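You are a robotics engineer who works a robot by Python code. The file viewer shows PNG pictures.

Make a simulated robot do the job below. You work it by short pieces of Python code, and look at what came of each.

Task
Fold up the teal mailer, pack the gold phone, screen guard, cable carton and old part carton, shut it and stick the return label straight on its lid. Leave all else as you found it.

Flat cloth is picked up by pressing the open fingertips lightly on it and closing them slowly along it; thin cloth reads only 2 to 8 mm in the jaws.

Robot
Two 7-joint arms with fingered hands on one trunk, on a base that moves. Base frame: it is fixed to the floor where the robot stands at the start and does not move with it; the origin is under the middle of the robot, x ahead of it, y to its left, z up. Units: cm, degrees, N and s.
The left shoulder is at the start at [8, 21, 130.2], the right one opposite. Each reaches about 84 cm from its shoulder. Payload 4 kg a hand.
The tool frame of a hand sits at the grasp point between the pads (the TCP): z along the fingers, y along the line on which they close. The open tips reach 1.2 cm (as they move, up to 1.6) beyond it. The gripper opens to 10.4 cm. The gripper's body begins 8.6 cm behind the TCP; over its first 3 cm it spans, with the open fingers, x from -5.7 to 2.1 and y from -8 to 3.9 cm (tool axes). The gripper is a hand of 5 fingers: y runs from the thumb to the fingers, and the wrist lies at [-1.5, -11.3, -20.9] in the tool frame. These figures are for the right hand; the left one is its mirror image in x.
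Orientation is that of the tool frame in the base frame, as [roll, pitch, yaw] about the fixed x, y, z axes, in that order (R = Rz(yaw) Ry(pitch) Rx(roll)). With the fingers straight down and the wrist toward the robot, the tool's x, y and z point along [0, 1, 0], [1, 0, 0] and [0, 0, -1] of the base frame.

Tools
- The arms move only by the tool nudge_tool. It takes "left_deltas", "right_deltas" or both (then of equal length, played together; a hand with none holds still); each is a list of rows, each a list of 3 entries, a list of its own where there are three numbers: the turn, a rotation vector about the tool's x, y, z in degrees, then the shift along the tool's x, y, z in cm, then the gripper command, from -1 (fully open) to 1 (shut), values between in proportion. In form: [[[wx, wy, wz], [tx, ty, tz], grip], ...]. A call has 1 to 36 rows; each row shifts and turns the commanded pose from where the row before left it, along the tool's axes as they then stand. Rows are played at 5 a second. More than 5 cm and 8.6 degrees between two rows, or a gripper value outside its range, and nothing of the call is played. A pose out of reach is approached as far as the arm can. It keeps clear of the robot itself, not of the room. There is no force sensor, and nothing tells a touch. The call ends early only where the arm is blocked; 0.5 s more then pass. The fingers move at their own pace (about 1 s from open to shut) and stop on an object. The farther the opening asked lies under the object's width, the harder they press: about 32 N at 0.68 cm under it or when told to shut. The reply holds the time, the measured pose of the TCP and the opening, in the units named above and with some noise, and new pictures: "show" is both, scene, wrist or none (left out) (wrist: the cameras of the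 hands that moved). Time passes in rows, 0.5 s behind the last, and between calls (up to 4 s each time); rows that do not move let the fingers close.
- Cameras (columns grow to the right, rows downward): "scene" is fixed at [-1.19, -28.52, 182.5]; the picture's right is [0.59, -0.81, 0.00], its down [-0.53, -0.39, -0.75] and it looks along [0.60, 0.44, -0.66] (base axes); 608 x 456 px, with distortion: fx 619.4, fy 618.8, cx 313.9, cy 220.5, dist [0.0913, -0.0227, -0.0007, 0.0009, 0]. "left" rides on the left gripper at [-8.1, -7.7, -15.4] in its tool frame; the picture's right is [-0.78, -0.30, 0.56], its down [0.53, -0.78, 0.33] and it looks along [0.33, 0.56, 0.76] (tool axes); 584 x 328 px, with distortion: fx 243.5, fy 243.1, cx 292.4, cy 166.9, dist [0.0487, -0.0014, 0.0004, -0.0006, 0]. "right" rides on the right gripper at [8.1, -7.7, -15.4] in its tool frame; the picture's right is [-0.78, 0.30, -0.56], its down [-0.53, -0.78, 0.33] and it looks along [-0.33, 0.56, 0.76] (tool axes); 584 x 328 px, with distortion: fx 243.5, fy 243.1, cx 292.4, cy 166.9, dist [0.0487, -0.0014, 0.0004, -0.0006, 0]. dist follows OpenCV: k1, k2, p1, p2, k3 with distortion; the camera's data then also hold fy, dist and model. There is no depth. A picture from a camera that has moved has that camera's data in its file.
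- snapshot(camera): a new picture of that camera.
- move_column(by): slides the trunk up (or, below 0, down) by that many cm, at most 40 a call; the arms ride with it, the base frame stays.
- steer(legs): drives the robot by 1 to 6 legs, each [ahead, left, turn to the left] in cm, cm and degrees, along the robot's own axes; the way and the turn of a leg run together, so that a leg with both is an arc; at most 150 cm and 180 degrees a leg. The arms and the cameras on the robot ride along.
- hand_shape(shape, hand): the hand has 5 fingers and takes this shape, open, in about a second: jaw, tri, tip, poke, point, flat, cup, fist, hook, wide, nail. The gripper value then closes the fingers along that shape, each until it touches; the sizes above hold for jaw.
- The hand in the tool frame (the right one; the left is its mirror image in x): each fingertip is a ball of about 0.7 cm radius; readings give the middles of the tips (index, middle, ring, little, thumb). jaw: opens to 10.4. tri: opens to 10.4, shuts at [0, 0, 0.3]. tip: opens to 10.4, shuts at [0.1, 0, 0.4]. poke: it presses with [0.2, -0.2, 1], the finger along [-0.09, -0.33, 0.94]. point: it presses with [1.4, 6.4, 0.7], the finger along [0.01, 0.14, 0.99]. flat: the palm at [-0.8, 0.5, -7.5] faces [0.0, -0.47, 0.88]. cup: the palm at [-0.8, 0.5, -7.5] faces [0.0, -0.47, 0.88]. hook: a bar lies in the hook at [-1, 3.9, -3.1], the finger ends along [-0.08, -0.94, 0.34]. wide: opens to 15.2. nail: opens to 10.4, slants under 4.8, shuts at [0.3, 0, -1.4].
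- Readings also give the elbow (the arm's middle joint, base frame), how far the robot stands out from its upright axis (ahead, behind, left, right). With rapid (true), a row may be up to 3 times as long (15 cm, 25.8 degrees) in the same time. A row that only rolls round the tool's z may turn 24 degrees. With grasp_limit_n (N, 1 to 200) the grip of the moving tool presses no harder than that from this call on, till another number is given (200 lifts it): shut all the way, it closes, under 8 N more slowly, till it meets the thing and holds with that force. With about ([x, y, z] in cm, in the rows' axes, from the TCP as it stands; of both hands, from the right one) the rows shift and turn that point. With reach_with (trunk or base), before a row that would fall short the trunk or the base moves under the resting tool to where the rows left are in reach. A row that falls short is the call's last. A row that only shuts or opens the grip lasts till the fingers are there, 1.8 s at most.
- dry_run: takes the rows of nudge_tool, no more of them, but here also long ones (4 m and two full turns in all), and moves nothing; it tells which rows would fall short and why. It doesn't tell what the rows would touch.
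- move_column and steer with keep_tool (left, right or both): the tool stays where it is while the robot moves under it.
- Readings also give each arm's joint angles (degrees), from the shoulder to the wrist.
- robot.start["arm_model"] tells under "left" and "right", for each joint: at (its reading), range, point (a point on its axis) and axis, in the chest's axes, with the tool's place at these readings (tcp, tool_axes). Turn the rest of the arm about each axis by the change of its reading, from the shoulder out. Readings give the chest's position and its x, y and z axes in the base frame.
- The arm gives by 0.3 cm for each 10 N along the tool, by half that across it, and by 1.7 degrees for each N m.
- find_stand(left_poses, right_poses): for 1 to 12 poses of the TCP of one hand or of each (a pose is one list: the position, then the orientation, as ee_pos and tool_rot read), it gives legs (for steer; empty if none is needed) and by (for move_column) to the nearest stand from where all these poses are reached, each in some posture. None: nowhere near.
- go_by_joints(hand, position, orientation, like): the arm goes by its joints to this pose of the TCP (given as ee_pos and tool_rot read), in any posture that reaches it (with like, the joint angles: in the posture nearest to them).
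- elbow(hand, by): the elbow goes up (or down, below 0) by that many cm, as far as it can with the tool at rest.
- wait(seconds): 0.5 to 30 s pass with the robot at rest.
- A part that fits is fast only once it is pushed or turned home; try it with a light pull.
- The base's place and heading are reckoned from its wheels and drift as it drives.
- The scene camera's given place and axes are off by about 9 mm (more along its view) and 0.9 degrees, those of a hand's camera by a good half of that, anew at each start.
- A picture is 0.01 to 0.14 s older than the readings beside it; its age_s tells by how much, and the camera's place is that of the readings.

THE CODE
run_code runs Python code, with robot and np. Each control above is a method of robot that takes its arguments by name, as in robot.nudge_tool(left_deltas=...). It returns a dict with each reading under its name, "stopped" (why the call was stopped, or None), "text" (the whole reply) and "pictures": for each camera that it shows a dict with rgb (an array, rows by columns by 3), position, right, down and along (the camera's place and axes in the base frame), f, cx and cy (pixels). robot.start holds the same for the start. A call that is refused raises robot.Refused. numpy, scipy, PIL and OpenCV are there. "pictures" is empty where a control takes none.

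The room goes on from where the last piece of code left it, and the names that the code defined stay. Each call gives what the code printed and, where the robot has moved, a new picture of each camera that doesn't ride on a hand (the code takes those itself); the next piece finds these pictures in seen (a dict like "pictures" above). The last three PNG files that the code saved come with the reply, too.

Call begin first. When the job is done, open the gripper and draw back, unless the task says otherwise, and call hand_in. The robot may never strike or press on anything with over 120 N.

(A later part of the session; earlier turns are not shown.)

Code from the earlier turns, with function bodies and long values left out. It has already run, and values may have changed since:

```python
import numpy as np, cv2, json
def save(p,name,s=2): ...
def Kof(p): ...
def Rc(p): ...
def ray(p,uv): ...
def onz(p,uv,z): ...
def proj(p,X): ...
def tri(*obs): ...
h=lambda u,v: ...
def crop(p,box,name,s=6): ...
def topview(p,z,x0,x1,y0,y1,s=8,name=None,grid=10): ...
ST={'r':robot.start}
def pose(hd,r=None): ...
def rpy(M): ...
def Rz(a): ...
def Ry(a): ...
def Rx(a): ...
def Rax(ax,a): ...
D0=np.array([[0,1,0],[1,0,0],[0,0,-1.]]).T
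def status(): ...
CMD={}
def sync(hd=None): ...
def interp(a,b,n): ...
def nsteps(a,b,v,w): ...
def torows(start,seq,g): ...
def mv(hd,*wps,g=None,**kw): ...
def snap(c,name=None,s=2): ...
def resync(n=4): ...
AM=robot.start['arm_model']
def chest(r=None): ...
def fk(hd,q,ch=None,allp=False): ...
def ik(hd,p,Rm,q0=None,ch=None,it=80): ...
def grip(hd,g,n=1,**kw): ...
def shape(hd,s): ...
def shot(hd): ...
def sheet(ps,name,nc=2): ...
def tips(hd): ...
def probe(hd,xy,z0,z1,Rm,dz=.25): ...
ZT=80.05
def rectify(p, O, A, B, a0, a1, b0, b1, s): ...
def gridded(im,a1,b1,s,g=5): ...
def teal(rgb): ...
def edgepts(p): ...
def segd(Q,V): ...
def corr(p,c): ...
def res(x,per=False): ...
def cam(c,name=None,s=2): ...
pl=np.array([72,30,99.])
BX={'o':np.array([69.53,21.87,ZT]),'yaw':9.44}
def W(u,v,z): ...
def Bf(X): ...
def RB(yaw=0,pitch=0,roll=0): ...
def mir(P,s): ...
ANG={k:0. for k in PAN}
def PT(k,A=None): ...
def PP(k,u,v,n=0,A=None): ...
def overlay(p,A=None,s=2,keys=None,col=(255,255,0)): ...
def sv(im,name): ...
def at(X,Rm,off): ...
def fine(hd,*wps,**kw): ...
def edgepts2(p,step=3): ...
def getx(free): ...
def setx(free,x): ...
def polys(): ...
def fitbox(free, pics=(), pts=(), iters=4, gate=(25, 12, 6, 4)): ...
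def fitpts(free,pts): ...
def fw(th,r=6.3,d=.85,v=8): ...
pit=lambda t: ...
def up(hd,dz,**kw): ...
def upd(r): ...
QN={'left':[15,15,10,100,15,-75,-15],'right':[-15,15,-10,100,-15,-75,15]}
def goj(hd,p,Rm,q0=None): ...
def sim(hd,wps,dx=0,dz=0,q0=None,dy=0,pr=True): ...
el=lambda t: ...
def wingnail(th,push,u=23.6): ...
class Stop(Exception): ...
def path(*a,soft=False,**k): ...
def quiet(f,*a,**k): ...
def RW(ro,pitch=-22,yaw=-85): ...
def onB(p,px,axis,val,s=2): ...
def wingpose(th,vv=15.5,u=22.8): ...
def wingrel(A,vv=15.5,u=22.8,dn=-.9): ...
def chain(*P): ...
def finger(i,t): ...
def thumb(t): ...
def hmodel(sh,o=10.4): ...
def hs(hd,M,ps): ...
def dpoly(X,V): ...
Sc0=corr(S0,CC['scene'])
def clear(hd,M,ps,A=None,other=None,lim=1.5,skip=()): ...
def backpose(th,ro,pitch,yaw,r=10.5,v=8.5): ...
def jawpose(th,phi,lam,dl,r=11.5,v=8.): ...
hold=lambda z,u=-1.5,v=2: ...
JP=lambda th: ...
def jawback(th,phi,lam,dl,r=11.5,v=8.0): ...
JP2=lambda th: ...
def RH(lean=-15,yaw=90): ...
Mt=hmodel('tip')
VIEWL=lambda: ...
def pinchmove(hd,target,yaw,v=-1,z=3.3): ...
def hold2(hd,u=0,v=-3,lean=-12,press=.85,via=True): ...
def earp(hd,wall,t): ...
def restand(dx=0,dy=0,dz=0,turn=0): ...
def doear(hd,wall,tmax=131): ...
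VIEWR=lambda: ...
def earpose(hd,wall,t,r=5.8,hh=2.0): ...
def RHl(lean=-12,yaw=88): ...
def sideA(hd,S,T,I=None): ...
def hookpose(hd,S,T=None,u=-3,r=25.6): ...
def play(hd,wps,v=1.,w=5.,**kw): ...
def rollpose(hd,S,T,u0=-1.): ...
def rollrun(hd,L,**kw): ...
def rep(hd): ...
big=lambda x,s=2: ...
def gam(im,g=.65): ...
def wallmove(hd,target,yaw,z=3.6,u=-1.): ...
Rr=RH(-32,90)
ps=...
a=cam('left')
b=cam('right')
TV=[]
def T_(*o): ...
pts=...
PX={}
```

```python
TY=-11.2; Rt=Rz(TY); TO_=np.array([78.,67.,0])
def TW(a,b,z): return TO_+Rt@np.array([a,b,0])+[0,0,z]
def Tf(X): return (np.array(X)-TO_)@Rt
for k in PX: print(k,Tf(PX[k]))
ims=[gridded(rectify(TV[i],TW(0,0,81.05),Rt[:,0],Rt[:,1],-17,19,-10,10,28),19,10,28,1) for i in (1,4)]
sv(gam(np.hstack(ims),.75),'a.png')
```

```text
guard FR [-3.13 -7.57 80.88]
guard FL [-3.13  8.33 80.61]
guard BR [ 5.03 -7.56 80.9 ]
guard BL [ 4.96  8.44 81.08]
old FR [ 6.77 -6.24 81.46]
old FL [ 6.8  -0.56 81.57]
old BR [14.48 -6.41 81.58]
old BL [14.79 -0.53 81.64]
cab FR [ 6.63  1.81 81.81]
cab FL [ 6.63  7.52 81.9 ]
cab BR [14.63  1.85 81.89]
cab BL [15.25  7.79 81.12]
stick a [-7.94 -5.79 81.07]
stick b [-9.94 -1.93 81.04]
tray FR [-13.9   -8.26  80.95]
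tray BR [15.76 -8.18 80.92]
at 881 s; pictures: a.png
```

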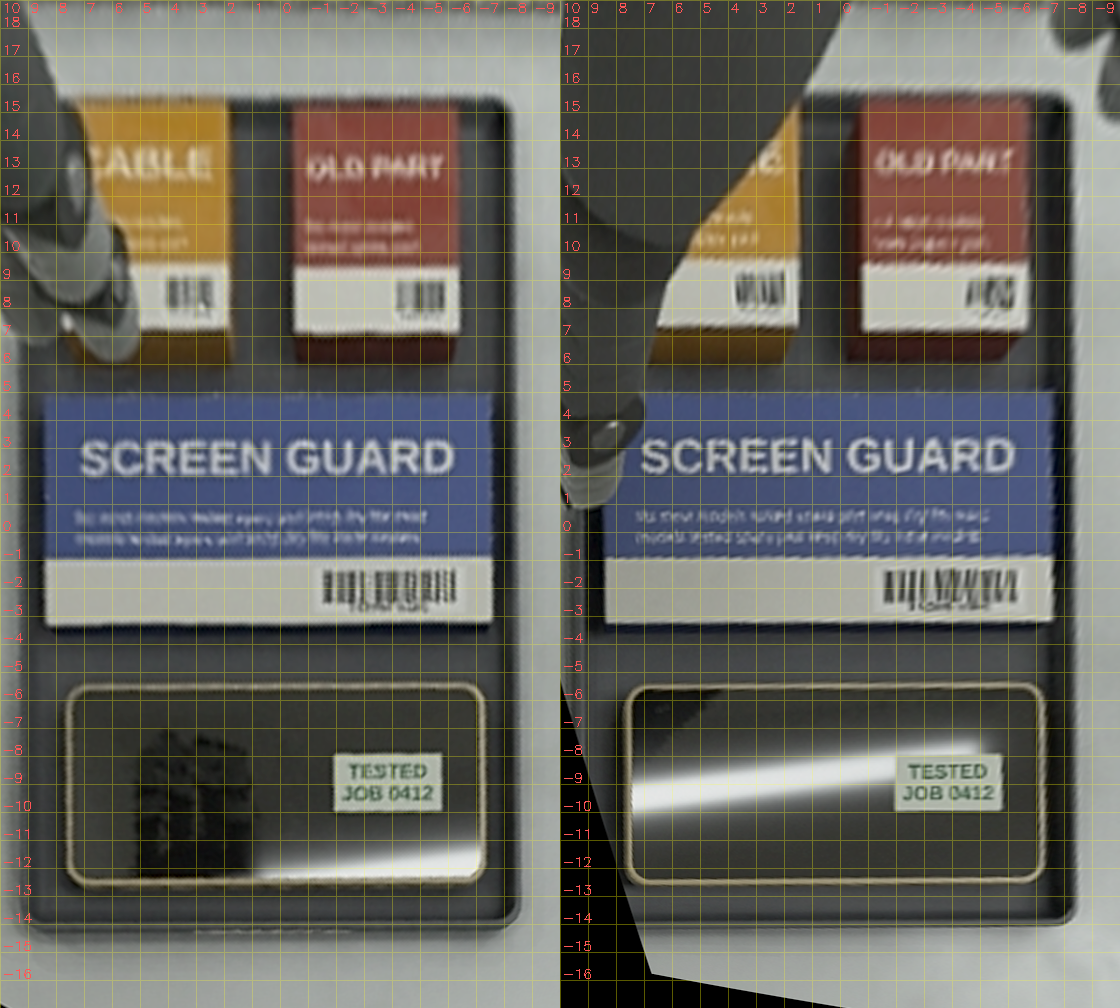

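```python
import inspect
print(status())
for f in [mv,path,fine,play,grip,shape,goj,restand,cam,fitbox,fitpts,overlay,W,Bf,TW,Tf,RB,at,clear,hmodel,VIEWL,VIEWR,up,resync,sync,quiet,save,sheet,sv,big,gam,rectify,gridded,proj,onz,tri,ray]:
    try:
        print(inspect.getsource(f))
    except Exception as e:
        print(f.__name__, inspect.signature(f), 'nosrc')
```

```text
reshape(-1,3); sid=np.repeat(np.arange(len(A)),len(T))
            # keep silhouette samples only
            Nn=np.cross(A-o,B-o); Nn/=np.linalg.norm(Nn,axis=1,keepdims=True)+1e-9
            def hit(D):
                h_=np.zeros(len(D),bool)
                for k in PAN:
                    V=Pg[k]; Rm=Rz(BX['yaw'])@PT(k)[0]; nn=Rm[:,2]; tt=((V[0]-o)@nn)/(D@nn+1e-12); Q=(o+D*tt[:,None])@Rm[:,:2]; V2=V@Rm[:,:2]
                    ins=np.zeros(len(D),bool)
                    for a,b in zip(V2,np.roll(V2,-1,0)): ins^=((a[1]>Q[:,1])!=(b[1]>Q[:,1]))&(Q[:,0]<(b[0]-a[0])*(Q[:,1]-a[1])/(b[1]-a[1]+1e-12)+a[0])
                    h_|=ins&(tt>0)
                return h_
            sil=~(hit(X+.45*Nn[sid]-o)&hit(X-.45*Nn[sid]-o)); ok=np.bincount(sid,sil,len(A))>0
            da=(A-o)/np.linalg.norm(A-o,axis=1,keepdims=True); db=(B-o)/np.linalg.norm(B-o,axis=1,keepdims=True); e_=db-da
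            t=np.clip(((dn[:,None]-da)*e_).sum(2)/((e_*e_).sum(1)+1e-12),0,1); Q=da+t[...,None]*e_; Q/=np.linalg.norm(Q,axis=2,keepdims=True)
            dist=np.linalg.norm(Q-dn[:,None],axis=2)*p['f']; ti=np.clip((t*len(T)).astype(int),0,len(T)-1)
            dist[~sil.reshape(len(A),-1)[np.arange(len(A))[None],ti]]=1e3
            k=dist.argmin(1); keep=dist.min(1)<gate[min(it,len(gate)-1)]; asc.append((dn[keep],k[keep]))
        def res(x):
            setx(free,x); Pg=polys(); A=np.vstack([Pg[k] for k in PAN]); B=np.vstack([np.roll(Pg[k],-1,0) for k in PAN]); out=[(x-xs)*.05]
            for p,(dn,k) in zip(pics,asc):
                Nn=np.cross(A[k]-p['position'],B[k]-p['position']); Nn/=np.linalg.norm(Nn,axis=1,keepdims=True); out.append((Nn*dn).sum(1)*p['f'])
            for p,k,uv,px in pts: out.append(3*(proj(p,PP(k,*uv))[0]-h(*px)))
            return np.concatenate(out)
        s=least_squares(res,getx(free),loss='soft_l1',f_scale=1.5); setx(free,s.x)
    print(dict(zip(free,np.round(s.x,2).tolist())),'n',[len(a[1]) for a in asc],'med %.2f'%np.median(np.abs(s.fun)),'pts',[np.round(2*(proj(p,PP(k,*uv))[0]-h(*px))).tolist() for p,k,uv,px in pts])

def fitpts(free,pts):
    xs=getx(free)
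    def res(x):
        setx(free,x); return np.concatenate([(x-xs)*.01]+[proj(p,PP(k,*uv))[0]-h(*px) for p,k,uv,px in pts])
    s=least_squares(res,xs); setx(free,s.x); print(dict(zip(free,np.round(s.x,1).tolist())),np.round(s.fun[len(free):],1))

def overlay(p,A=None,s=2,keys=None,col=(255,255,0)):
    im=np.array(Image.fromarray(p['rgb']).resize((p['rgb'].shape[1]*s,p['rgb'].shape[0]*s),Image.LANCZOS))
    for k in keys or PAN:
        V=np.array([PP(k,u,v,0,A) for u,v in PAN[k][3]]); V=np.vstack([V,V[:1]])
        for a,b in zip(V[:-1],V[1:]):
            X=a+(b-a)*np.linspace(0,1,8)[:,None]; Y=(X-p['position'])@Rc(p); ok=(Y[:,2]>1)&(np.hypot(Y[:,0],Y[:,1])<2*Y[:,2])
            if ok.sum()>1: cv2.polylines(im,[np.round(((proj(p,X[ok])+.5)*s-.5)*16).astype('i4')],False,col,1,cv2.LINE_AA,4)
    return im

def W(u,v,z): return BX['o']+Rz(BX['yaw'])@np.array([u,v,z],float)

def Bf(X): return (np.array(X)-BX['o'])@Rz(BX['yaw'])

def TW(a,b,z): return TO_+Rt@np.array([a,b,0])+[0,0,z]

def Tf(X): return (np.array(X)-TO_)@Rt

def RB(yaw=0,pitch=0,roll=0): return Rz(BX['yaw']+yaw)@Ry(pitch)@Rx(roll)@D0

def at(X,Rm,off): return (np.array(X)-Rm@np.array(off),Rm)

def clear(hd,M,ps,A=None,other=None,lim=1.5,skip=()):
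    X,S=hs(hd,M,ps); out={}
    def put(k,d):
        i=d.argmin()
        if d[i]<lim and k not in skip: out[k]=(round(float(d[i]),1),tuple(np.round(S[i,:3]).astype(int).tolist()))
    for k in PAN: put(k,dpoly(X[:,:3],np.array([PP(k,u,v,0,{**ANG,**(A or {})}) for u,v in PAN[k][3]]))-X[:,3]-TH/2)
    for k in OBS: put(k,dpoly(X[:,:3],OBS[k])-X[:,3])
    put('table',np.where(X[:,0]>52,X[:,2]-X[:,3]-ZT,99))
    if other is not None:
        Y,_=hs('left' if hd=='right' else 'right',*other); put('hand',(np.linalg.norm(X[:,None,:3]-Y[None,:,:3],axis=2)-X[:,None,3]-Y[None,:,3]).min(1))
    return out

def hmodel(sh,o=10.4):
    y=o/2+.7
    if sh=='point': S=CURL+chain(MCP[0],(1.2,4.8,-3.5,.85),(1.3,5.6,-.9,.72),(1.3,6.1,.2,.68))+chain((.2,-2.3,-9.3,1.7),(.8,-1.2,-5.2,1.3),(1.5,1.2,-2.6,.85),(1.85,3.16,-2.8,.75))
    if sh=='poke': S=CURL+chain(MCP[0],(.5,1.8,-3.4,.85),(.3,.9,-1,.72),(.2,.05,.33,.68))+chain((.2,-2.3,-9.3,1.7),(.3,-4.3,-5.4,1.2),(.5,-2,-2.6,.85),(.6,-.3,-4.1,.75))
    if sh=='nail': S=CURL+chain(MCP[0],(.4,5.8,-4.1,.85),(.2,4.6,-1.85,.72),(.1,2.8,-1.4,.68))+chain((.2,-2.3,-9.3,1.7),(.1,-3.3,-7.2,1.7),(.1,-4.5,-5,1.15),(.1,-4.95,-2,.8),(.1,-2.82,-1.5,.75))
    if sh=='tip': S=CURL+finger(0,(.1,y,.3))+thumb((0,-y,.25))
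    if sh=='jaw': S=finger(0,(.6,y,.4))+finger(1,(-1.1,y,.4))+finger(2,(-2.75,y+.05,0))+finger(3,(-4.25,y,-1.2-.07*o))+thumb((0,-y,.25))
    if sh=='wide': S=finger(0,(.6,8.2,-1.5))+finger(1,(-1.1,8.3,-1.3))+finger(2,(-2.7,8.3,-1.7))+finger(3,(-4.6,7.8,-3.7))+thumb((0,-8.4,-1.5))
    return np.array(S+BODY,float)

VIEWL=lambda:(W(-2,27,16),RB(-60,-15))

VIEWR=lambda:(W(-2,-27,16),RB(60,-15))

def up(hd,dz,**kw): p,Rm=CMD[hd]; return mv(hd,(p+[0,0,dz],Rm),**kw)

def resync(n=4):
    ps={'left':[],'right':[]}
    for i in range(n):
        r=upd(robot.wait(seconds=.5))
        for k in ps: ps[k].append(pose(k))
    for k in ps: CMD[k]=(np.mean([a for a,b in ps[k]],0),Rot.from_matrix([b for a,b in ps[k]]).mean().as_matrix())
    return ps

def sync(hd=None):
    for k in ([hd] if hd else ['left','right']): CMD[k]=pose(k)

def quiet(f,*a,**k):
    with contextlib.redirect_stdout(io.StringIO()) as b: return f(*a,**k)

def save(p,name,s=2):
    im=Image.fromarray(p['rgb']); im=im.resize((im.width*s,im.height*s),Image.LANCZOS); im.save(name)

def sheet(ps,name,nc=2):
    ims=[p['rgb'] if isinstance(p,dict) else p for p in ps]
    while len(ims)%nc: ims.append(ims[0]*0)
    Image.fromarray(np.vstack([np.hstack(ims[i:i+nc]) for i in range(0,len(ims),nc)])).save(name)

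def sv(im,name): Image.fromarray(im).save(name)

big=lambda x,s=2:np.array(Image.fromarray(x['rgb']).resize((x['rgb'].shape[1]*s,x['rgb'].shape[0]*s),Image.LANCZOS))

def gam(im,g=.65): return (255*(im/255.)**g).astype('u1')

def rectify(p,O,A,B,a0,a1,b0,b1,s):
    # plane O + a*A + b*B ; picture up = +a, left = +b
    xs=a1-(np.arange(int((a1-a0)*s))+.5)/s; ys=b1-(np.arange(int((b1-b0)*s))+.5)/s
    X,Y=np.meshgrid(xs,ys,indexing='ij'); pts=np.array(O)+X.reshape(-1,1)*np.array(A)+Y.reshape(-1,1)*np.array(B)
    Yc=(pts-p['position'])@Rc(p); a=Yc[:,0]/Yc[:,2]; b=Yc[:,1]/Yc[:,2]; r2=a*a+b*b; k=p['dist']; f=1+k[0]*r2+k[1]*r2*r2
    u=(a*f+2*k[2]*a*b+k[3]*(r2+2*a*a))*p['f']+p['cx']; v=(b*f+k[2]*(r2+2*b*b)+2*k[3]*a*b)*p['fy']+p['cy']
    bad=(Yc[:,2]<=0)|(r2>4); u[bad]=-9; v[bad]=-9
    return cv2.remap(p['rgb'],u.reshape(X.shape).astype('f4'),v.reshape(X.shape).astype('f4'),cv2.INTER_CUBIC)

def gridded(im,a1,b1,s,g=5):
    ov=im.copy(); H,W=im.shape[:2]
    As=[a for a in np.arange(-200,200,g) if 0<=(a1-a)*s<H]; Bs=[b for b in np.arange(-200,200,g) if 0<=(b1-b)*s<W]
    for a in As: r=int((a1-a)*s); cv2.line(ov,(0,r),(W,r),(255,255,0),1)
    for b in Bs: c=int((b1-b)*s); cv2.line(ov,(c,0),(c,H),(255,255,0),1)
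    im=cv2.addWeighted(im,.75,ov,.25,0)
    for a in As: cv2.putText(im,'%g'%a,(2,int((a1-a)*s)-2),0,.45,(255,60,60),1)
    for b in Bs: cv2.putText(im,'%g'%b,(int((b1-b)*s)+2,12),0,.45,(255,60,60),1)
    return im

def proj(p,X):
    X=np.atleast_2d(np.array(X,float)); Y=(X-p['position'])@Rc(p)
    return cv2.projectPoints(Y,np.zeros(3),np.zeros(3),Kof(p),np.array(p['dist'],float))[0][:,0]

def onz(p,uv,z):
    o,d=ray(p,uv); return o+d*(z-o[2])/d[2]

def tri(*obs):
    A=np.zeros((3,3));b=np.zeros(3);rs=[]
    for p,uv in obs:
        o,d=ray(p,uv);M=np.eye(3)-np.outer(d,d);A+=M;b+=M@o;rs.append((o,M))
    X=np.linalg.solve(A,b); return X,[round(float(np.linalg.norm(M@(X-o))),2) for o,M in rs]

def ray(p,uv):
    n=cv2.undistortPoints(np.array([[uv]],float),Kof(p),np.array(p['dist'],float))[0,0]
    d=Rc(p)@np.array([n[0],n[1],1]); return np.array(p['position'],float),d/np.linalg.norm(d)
at 881 s; pictures: none, as the robot has not moved
```

```python
print(status())
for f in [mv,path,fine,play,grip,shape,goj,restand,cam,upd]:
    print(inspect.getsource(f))
print(BX,ANG)
pl=cam('left','l0'); ps=cam('scene','s0')
save(pl,'a.png'); save(ps,'b.png')
```

```text
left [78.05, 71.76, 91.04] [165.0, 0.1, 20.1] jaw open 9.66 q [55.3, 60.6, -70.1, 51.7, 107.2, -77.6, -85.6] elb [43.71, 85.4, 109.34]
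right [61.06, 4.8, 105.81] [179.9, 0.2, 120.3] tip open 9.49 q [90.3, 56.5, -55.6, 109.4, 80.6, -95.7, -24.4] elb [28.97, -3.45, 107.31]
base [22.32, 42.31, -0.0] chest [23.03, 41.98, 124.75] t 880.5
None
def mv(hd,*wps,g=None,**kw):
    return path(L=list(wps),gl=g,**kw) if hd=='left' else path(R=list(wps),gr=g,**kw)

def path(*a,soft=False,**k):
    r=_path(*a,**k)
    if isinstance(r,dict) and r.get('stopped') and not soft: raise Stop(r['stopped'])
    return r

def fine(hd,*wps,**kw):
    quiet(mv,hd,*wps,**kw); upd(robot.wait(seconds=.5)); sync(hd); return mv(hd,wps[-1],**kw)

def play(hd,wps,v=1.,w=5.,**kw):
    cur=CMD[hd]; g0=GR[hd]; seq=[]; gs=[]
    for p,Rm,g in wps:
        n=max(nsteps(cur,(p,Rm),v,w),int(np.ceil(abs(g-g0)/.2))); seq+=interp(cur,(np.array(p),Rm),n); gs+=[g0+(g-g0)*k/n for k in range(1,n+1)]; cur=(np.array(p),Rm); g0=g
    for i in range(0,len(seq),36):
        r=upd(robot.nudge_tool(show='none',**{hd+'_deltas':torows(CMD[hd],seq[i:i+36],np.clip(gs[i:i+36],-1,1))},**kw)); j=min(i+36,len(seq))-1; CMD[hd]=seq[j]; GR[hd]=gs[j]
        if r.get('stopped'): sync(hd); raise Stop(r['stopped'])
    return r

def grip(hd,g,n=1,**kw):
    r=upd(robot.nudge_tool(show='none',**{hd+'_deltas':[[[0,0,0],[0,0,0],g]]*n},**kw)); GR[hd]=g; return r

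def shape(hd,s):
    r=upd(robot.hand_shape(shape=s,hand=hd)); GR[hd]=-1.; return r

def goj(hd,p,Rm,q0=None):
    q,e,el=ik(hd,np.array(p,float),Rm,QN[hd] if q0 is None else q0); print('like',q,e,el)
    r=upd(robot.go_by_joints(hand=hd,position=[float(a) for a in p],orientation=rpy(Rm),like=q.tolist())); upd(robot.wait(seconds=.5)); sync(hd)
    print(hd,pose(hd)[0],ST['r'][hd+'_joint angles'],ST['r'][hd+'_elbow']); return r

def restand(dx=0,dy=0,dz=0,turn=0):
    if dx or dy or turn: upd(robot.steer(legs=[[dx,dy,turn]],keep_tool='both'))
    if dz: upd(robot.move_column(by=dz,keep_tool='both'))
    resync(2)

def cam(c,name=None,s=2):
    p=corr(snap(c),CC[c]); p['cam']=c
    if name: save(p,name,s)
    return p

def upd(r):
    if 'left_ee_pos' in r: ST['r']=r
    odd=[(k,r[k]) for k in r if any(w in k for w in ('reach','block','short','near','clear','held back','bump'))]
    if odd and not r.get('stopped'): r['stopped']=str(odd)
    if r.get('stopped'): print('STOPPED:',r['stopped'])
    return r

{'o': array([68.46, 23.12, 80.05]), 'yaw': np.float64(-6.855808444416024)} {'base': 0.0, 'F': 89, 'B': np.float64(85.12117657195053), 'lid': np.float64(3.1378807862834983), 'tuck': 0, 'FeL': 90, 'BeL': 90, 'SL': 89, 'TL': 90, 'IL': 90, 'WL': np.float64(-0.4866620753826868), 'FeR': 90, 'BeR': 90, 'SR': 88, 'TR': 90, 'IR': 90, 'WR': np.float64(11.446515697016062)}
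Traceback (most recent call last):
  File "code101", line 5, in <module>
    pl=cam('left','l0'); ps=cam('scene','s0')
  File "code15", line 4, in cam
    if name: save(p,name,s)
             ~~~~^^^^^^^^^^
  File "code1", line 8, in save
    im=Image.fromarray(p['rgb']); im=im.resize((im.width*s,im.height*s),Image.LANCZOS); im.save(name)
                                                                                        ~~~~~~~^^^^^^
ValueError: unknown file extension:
at 883 s; pictures: none, as the robot has not moved
```

```python
pl=cam('left','a.png'); ps=cam('scene','b.png'); pr=cam('right','c.png')
print(QN)
```

```text
{'left': [15, 15, 10, 100, 15, -75, -15], 'right': [-15, 15, -10, 100, -15, -75, 15]}
at 886 s; pictures: a.png, b.png, c.png
```

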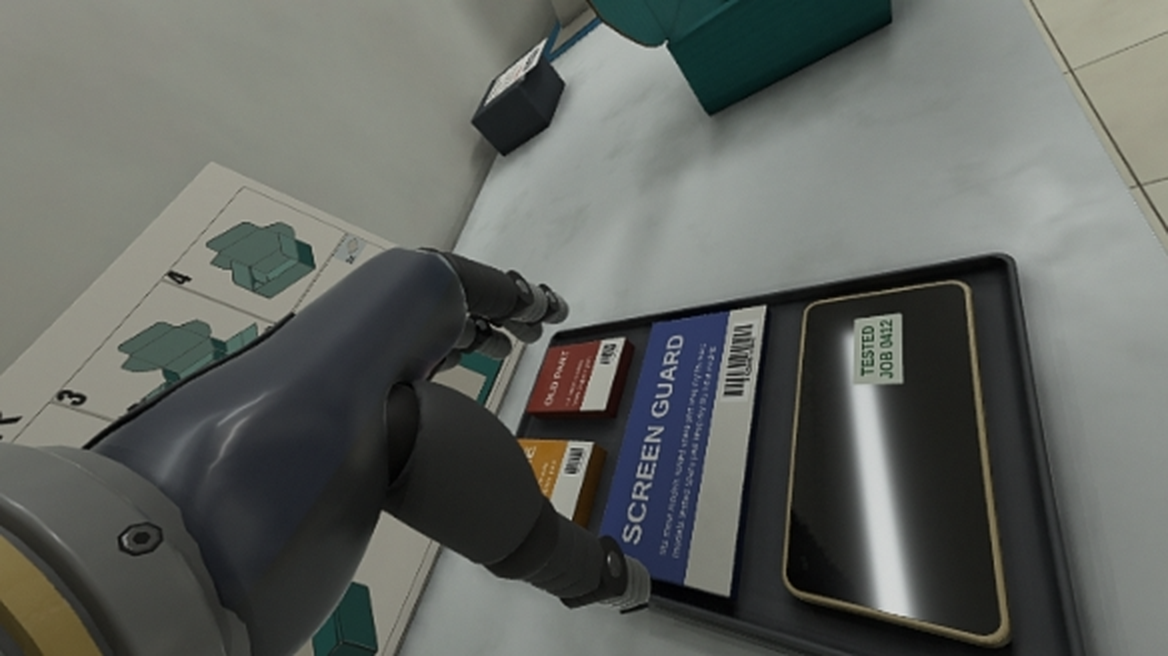

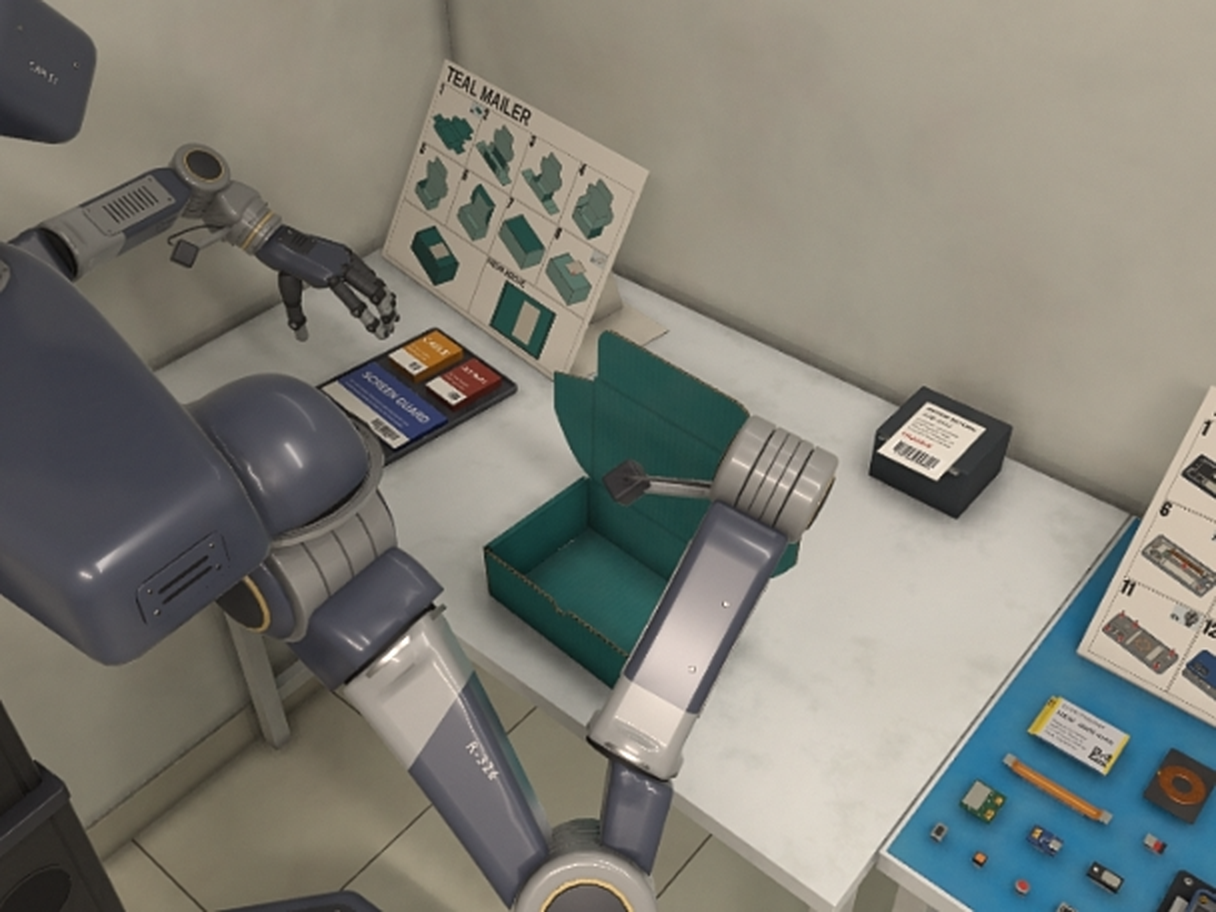

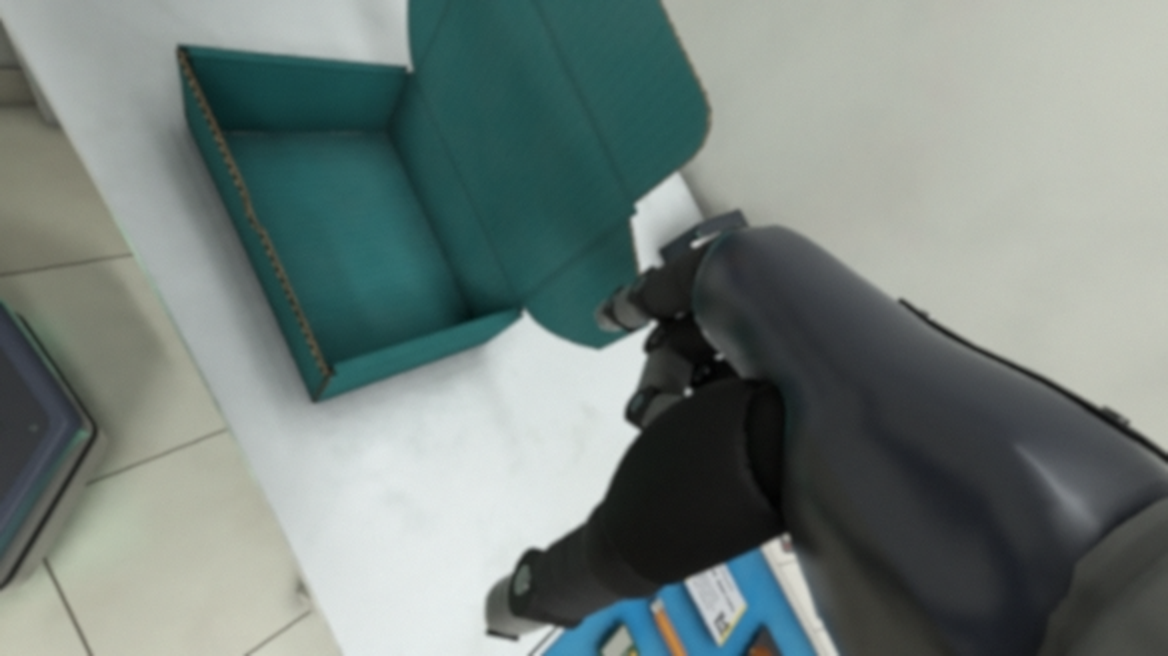

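```python
print(BX)
fitbox(['x','y','yaw'],[pl,pr]) if False else None
```

```text
{'o': array([68.46, 23.12, 80.05]), 'yaw': np.float64(-6.855808444416024)}
at 886 s; pictures: none, as the robot has not moved
```

```python
fitbox(['x','y','yaw','WL','WR','lid'],[pl,pr])
sv(overlay(pr),'a.png'); sv(overlay(pl),'b.png')
shape('left','tri'); print(ST['r']['left_fingertips'],ST['r']['left_opening'])
RT=lambda yaw=0,pitch=0,roll=0: Rz(TY+yaw)@Ry(pitch)@Rx(roll)@D0
for dz in (0,6):
    print('dz',dz)
    sim('left',[(TW(-9,0,92),RT()),(TW(-9,0,81.3),RT()),(TW(-9,0,95),RT()),(W(0,0,15),RB()),(W(0,0,1.5),RB()),(TW(1,0,81.3),RT()),(TW(10.6,4.7,81.3),RT())],dz=dz)
print(AM['left']['range'])
```

```text
{'x': 68.53, 'y': 23.35, 'yaw': -7.31, 'WL': -6.27, 'WR': 2.77, 'lid': 3.31} n [22, 165] med 0.27 pts []
[[-0.82, 5.71, 0.22], [0.95, 5.87, 0.25], [2.5, -0.75, -5.01], [3.61, -0.9, -5.73], [0.07, -5.85, 0.14]] 9.55
dz 0
[ 13.  13.   5. 109.  16. -90. -26.] 0.0 [36. 64. 95.]
[ 13.   4.   6.  97.  18. -69. -32.] 0.0 [31. 63. 94.]
[ 13.  18.   6. 112.  16. -96. -24.] 0.0 [38. 65. 95.]
[-42.  45. -22.  71. -13. -91.  50.] 0.0 [ 46.  51. 102.]
[-42.  37. -24.  57. -17. -71.  59.] 0.0 [ 44.  53. 100.]
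[ 13.  21.  -4.  78.  15. -64. -24.] 0.0 [39. 65. 96.]
[ 13.  42.  -3.  46.  18. -55. -28.] 0.0 [ 49.  68. 101.]
dz 6
[ 13.   7.   6. 103.  17. -78. -29.] 0.0 [ 32.  63. 101.]
[ 13.   2.   6.  87.  20. -58. -36.] 0.0 [ 30.  63. 100.]
[ 13.  10.   6. 107.  16. -84. -27.] 0.0 [ 34.  64. 101.]
[-40.  41. -25.  66. -14. -83.  54.] 0.0 [ 45.  52. 107.]
[-42.  37. -27.  46. -18. -61.  66.] 0.0 [ 44.  53. 106.]
[ 17.  19.  -9.  68.  17. -53. -26.] 0.0 [ 38.  66. 102.]
[ 14.  43.  -8.  32.  24. -43. -31.] 0.0 [ 49.  68. 107.]
[[-107.0, 107.0], [-66.0, 124.0], [-147.0, 147.0], [2.0, 147.0], [-164.0, 164.0], [-115.0, 115.0], [-172.0, 172.0]]
at 889 s; pictures: scene, a.png, b.png
```

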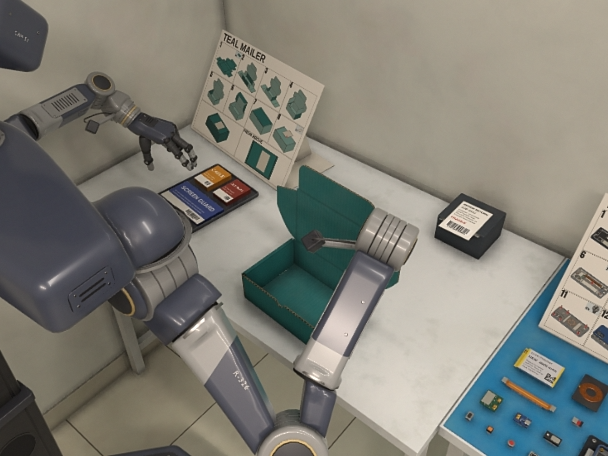

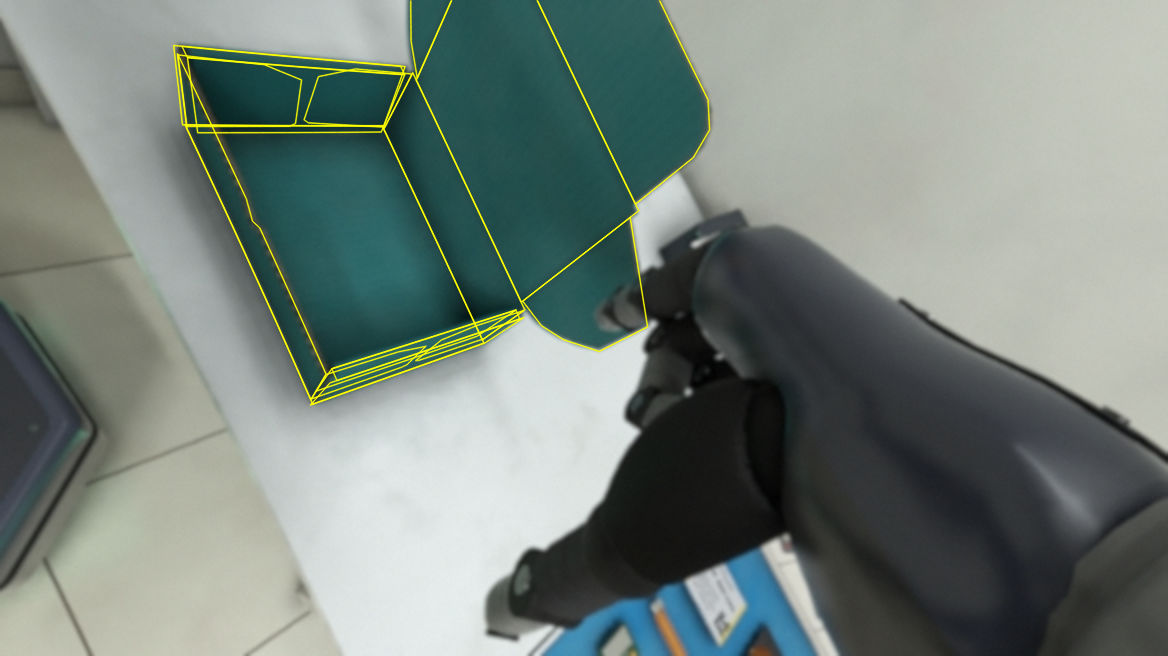

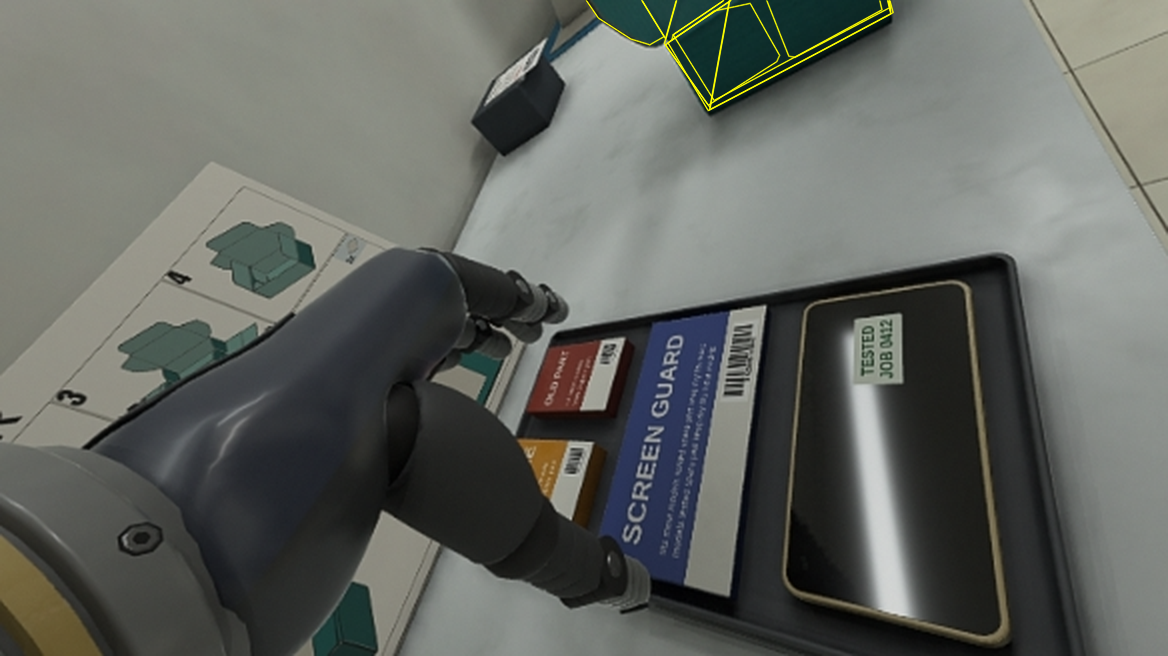

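```python
r=upd(robot.elbow(hand='left',by=-8)); status()
sync('left')
mv('left',(TW(-7,0,94),RT())); status()
print(mv('right',(W(-3,-27,20),RB(60,-15)),dry=True))
```

```text
left [78.05, 71.7, 91.01] [164.9, 0.1, 20.0] tri open 9.56 q [39.4, 47.2, -21.5, 51.7, 68.2, -96.1, -86.5] elb [46.2, 76.87, 103.24]
right [61.08, 4.76, 105.78] [179.9, 0.2, 120.3] tip open 9.49 q [90.3, 56.5, -55.6, 109.5, 80.5, -95.6, -24.5] elb [28.97, -3.45, 107.31]
base [22.32, 42.32, -0.0] chest [23.06, 41.93, 124.78] t 892.9
left at [71.1  68.55 94.05] err [-0.03  0.19  0.05] ang 0.2 open 9.56
left [71.1, 68.55, 94.05] [179.9, -0.2, 78.7] tri open 9.56 q [38.5, 20.4, -25.5, 107.3, 22.2, -89.7, -16.1] elb [36.72, 69.12, 96.08]
right [61.08, 4.75, 105.78] [179.9, 0.2, 120.3] tip open 9.49 q [90.2, 56.5, -55.6, 109.4, 80.5, -95.6, -24.4] elb [28.97, -3.45, 107.31]
base [22.32, 42.31, -0.0] chest [22.86, 41.96, 124.85] t 895.4
every row is in reach
right fingertips at the last pose, as now bent (base frame): [[65.4, 1.2, 101.3], [61.9, -4.9, 104.6], [62.9, -6.2, 105.3], [63.6, -7.1, 105.9], [58.7, -7.6, 98.4]]
at 896 s; pictures: scene
```

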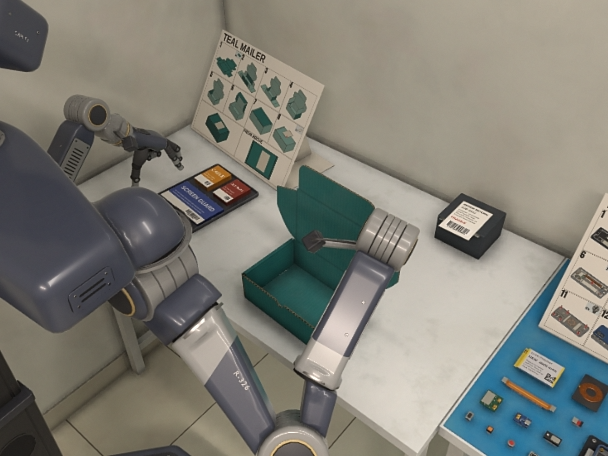

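```python
mv('right',(W(-3,-27,20),RB(60,-15)))
gO=lambda o:1-o/5.2
fine('left',(TW(-8.6,0.2,83.5),RT()),g=gO(8.0))
print(np.round(Tf(tips('left')),2),ST['r']['left_opening'])
IT={'phone':[-12.6,-5.35,-7.35,7.7,81.05],'guard':[-3.15,5.0,-7.55,8.4,80.87],'old':[6.8,14.65,-6.3,-.55,81.55],'cable':[6.63,14.63,1.83,7.55,81.87],'rim':[-14,15.7,-8.3,9.1,80.95]}
def polyl(im,p,V,s,col=(0,255,255),closed=True):
    V=np.array(V); V=np.vstack([V,V[:1]]) if closed else V
    for a,b in zip(V[:-1],V[1:]):
        X=a+(b-a)*np.linspace(0,1,8)[:,None]; Y=(X-p['position'])@Rc(p); ok=(Y[:,2]>1)&(np.hypot(Y[:,0],Y[:,1])<2*Y[:,2])
        if ok.sum()>1: cv2.polylines(im,[np.round(((proj(p,X[ok])+.5)*s-.5)*16).astype('i4')],False,col,1,cv2.LINE_AA,4)
def ovt(p,s=2,keys=None,g=.7):
    im=gam(big(p,s),g)
    for k in keys or IT:
        a0,a1,b0,b1,z=IT[k]; polyl(im,p,[TW(a0,b0,z),TW(a1,b0,z),TW(a1,b1,z),TW(a0,b1,z)],s)
    for t in tips('left'):
        q=(proj(p,t)[0]+.5)*s-.5; cv2.circle(im,tuple(np.round(q).astype(int).tolist()),2,(255,0,0),-1)
    return im
p1=cam('left'); sv(ovt(p1),'a.png')
sv(gridded(gam(rectify(p1,TW(0,0,81.0),Rt[:,0],Rt[:,1],-17,3,-11,11,45)),3,11,45,1),'b.png')
```

```text
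right at [62.09 -3.1  99.91] err [-0.02 -0.05 -0.14] ang 0.1 open 9.49
left at [69.82 68.91 83.48] err [ 0.22  0.04 -0.02] ang 0.3 open 8.01
[[ -3.72  -0.72  83.03]
 [ -3.69   1.16  83.09]
 [ -9.09   2.76  89.04]
 [ -9.1    3.88  89.68]
 [-13.1    0.23  83.2 ]] 8.01
at 902 s; pictures: scene, a.png, b.png
```

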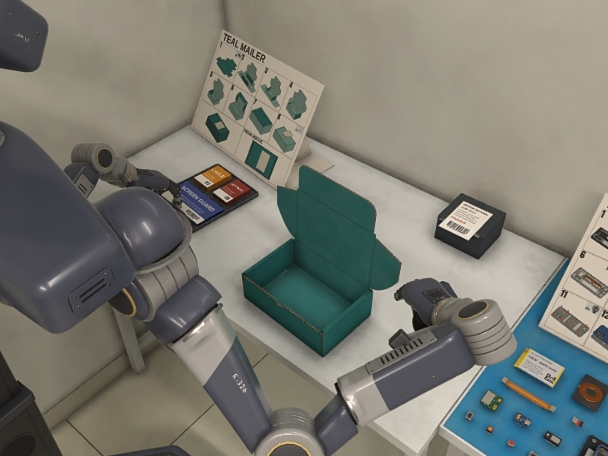

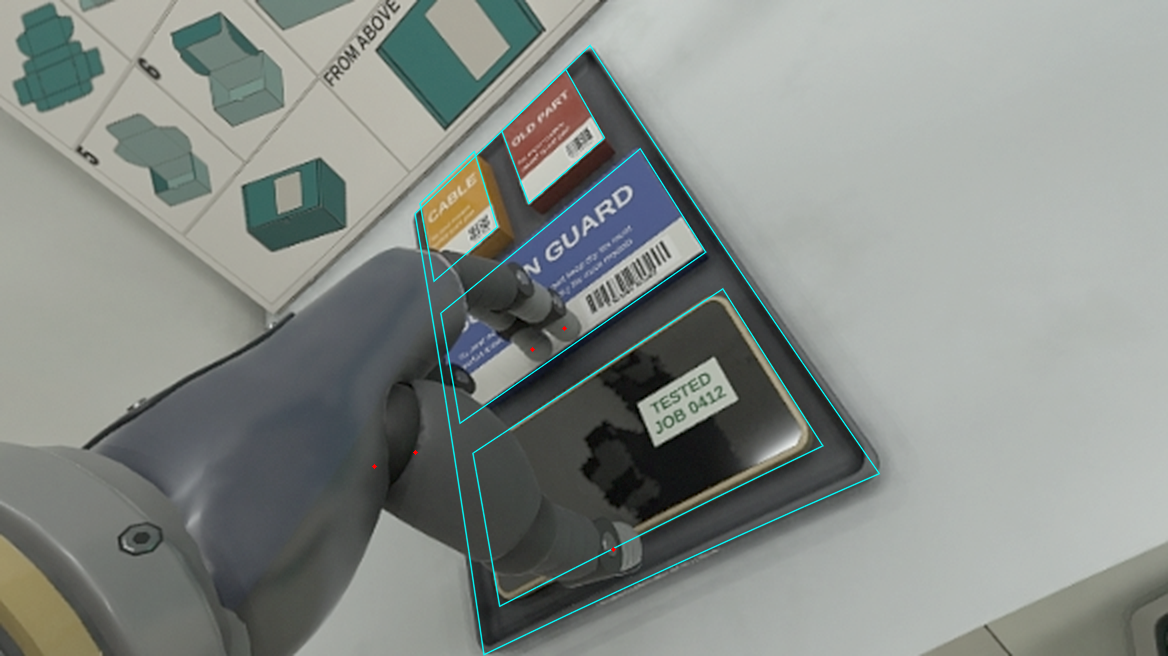

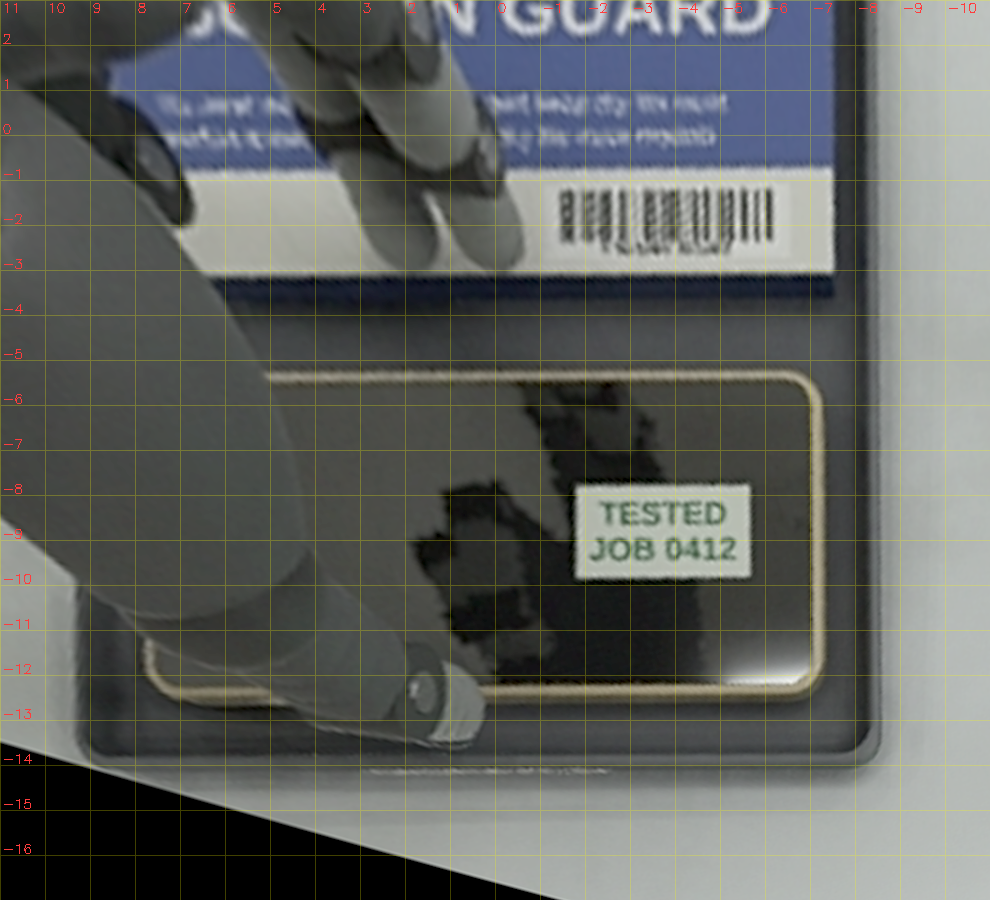

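```python
TP=lambda:print(np.round(Tf(tips('left'))[[0,1,4]],2).tolist(),ST['r']['left_opening'])
fine('left',(TW(-8.4,0.2,82.3),RT(0,1.0)),v=1); TP()
mv('left',(TW(-8.4,0.2,81.8),RT(0,1.0)),v=.4); TP()
grip('left',1,1,grasp_limit_n=6); TP()
p2=cam('left'); sv(ovt(p2),'a.png')
sv(gridded(gam(rectify(p2,TW(0,0,81.0),Rt[:,0],Rt[:,1],-17,3,-11,11,45)),3,11,45,1),'b.png')
```

```text
left at [69.66 68.71 82.46] err [-0.14 -0.12  0.16] ang 0.5 open 8.0
[[-3.62, -0.82, 81.97], [-3.82, 0.94, 82.02], [-13.22, -0.01, 82.23]] 8.0
left at [69.88 68.68 82.34] err [ 0.08 -0.15  0.54] ang 1.5 open 7.9
[[-3.58, -0.81, 81.96], [-3.59, 0.96, 81.98], [-13.12, 0.1, 81.92]] 7.9
[[-4.61, -0.66, 81.89], [-4.62, 1.03, 81.81], [-11.93, 0.21, 81.86]] 5.63
at 909 s; pictures: scene, a.png, b.png
```

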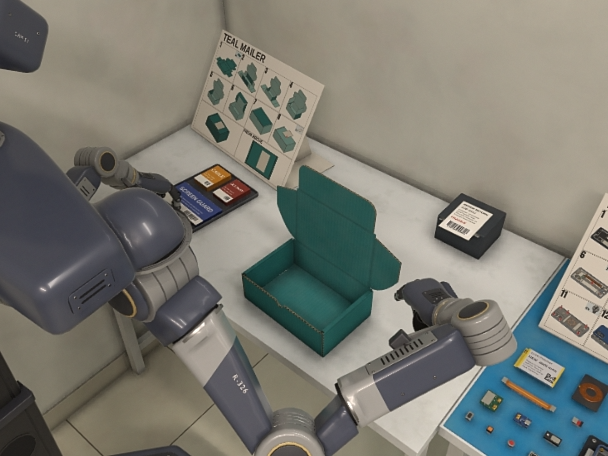

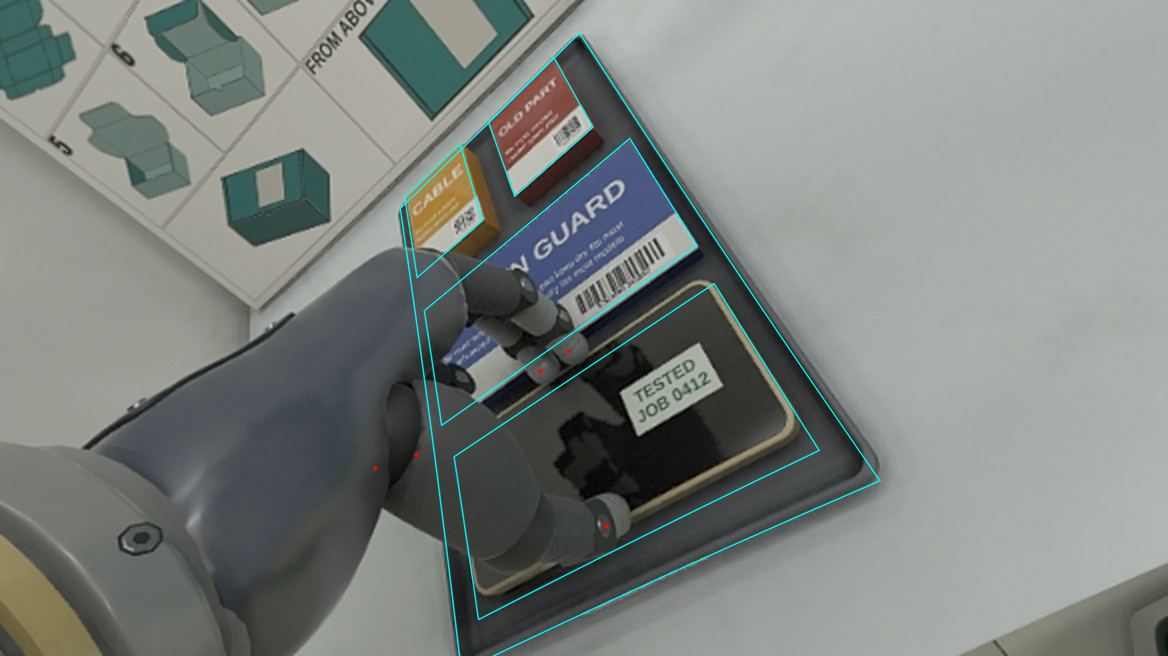

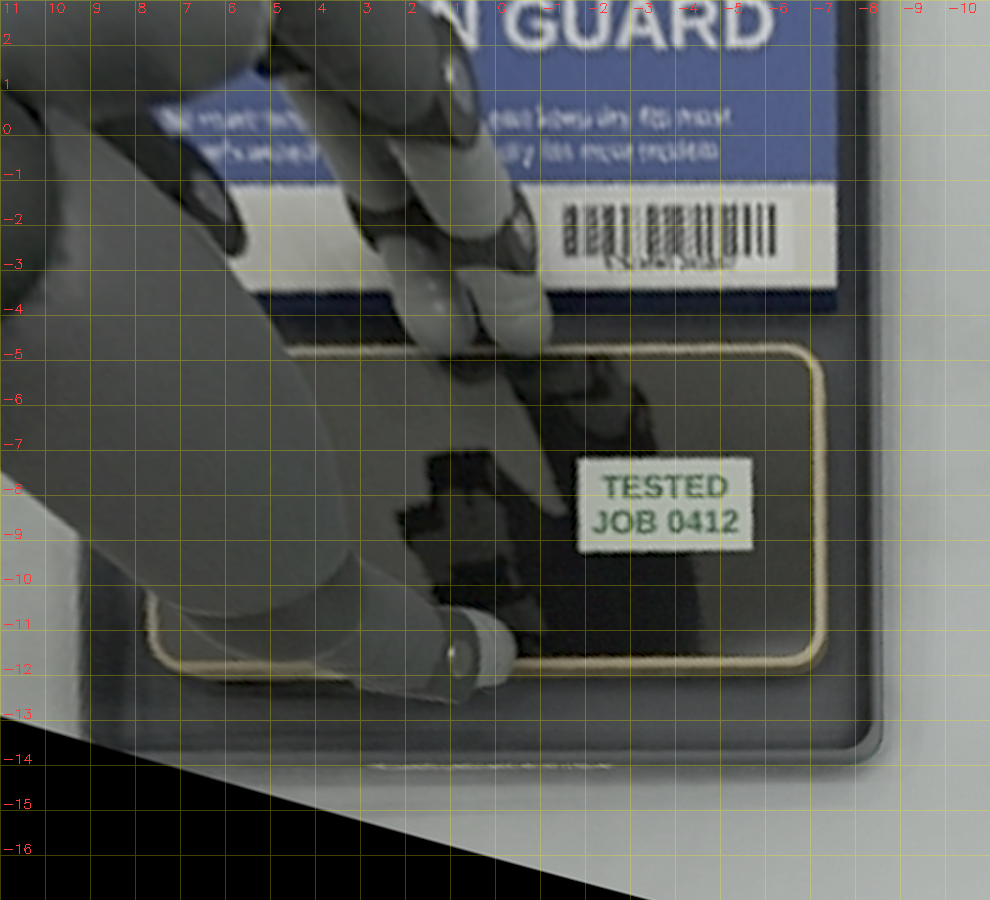

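```python
status()
mv('left',(TW(-8.3,0.2,84),RT(0,1.0)),v=1)
grip('left',gO(1.5),1,grasp_limit_n=32); TP()
def probe(hd,p,Rm,zmin,thr=.17,step=.12,d=np.array([0,0,-1.]),back=1.5,pr=True):
    quiet(fine,hd,(np.array(p,float),Rm),v=2)
    upd(robot.wait(seconds=.5)); off=np.mean([ (upd(robot.wait(seconds=.5)),pose(hd)[0])[1] for i in range(2)],0)-CMD[hd][0]
    log=[]
    while CMD[hd][0][2]>zmin:
        quiet(mv,hd,(CMD[hd][0]+d*step,Rm)); e=-(pose(hd)[0]-off-CMD[hd][0])@d; log.append((round(float(CMD[hd][0][2]),2),round(float(pose(hd)[0][2]),2)))
        if e>thr: break
    T=tips(hd)
    if pr: print(log[-5:],'tips z',np.round(T[[0,1,4],2],2))
    if back: quiet(mv,hd,(CMD[hd][0]-d*back,Rm))
    return T
probe('left',TW(-8.3,0.2,82.8),RT(),81.5)
probe('left',TW(1,0.2,82.9),RT(),81.3,back=2)
quiet(mv,'left',(TW(1,0.2,85),RT()),(TW(-1,-12.5,85),RT()))
probe('left',TW(-1,-12.5,82),RT(),80.5,back=4)
```

```text
left [70.06, 68.74, 82.22] [-179.9, 0.1, 78.7] tri open 5.63 q [40.7, 6.6, -24.4, 96.5, 19.9, -69.5, -28.4] elb [31.1, 64.65, 94.65]
right [62.05, -3.18, 99.91] [165.1, 0.2, 142.5] tip open 9.49 q [88.9, 52.8, -51.6, 76.5, 94.5, -99.9, -72.7] elb [29.55, -1.95, 105.53]
base [22.33, 42.31, -0.0] chest [22.79, 41.84, 124.81] t 908.9
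left at [70.04 68.68 83.75] err [ 0.14 -0.13 -0.25] ang 0.4 open 2.6
[[-6.85, -0.82, 83.37], [-6.53, 1.03, 83.25], [-9.66, 0.13, 83.44]] 1.33
[(82.68, 82.76)] tips z [82.4  82.42 82.42]
[(82.66, 82.63), (82.54, 82.58), (82.42, 82.41), (82.3, 82.44), (82.18, 82.44)] tips z [82.08 81.99 82.12]
[(81.4, 81.41), (81.28, 81.32), (81.16, 81.2), (81.04, 81.24), (80.92, 81.17)] tips z [80.75 80.82 80.96]
at 941 s; pictures: scene
```

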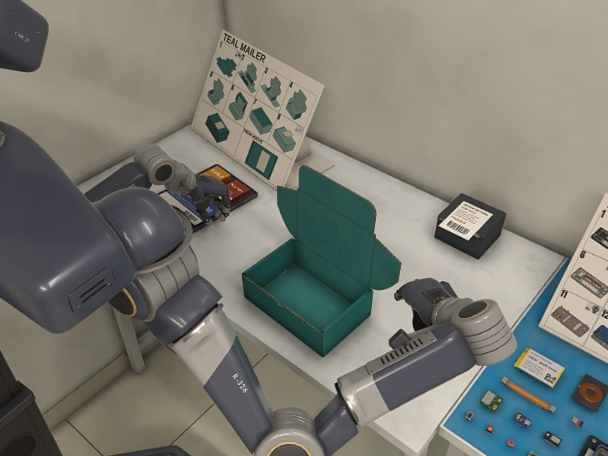

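```python
quiet(mv,'left',(TW(-8.3,0.2,85),RT()))
probe('left',TW(-8.3,0.2,82.8),RT(),81.5,thr=.22,back=2)
mv('left',(TW(-8.3,0.2,86),RT()),g=gO(7.9))
resync(2); p3=cam('left')
mv('left',(TW(4,3,86),RT())); resync(2); p4=cam('left')
mv('left',(TW(8,-4,86),RT(25))); resync(2); p5=cam('left')
sv(ovt(p3),'a.png'); sv(ovt(p4),'b.png'); sv(ovt(p5),'c.png')
```

```text
[(82.68, 82.46), (82.56, 82.44), (82.44, 82.42), (82.32, 82.48)] tips z [82.07 82.12 82.23]
left at [69.96 68.81 85.88] err [ 0.06  0.   -0.12] ang 0.4 open 6.49
left at [82.49 69.24 86.  ] err [-0.02  0.07  0.  ] ang 0.3 open 7.79
left at [85.17 61.51 86.13] err [ 0.1  -0.01  0.13] ang 0.2 open 7.79
at 960 s; pictures: scene, a.png, b.png, c.png
```

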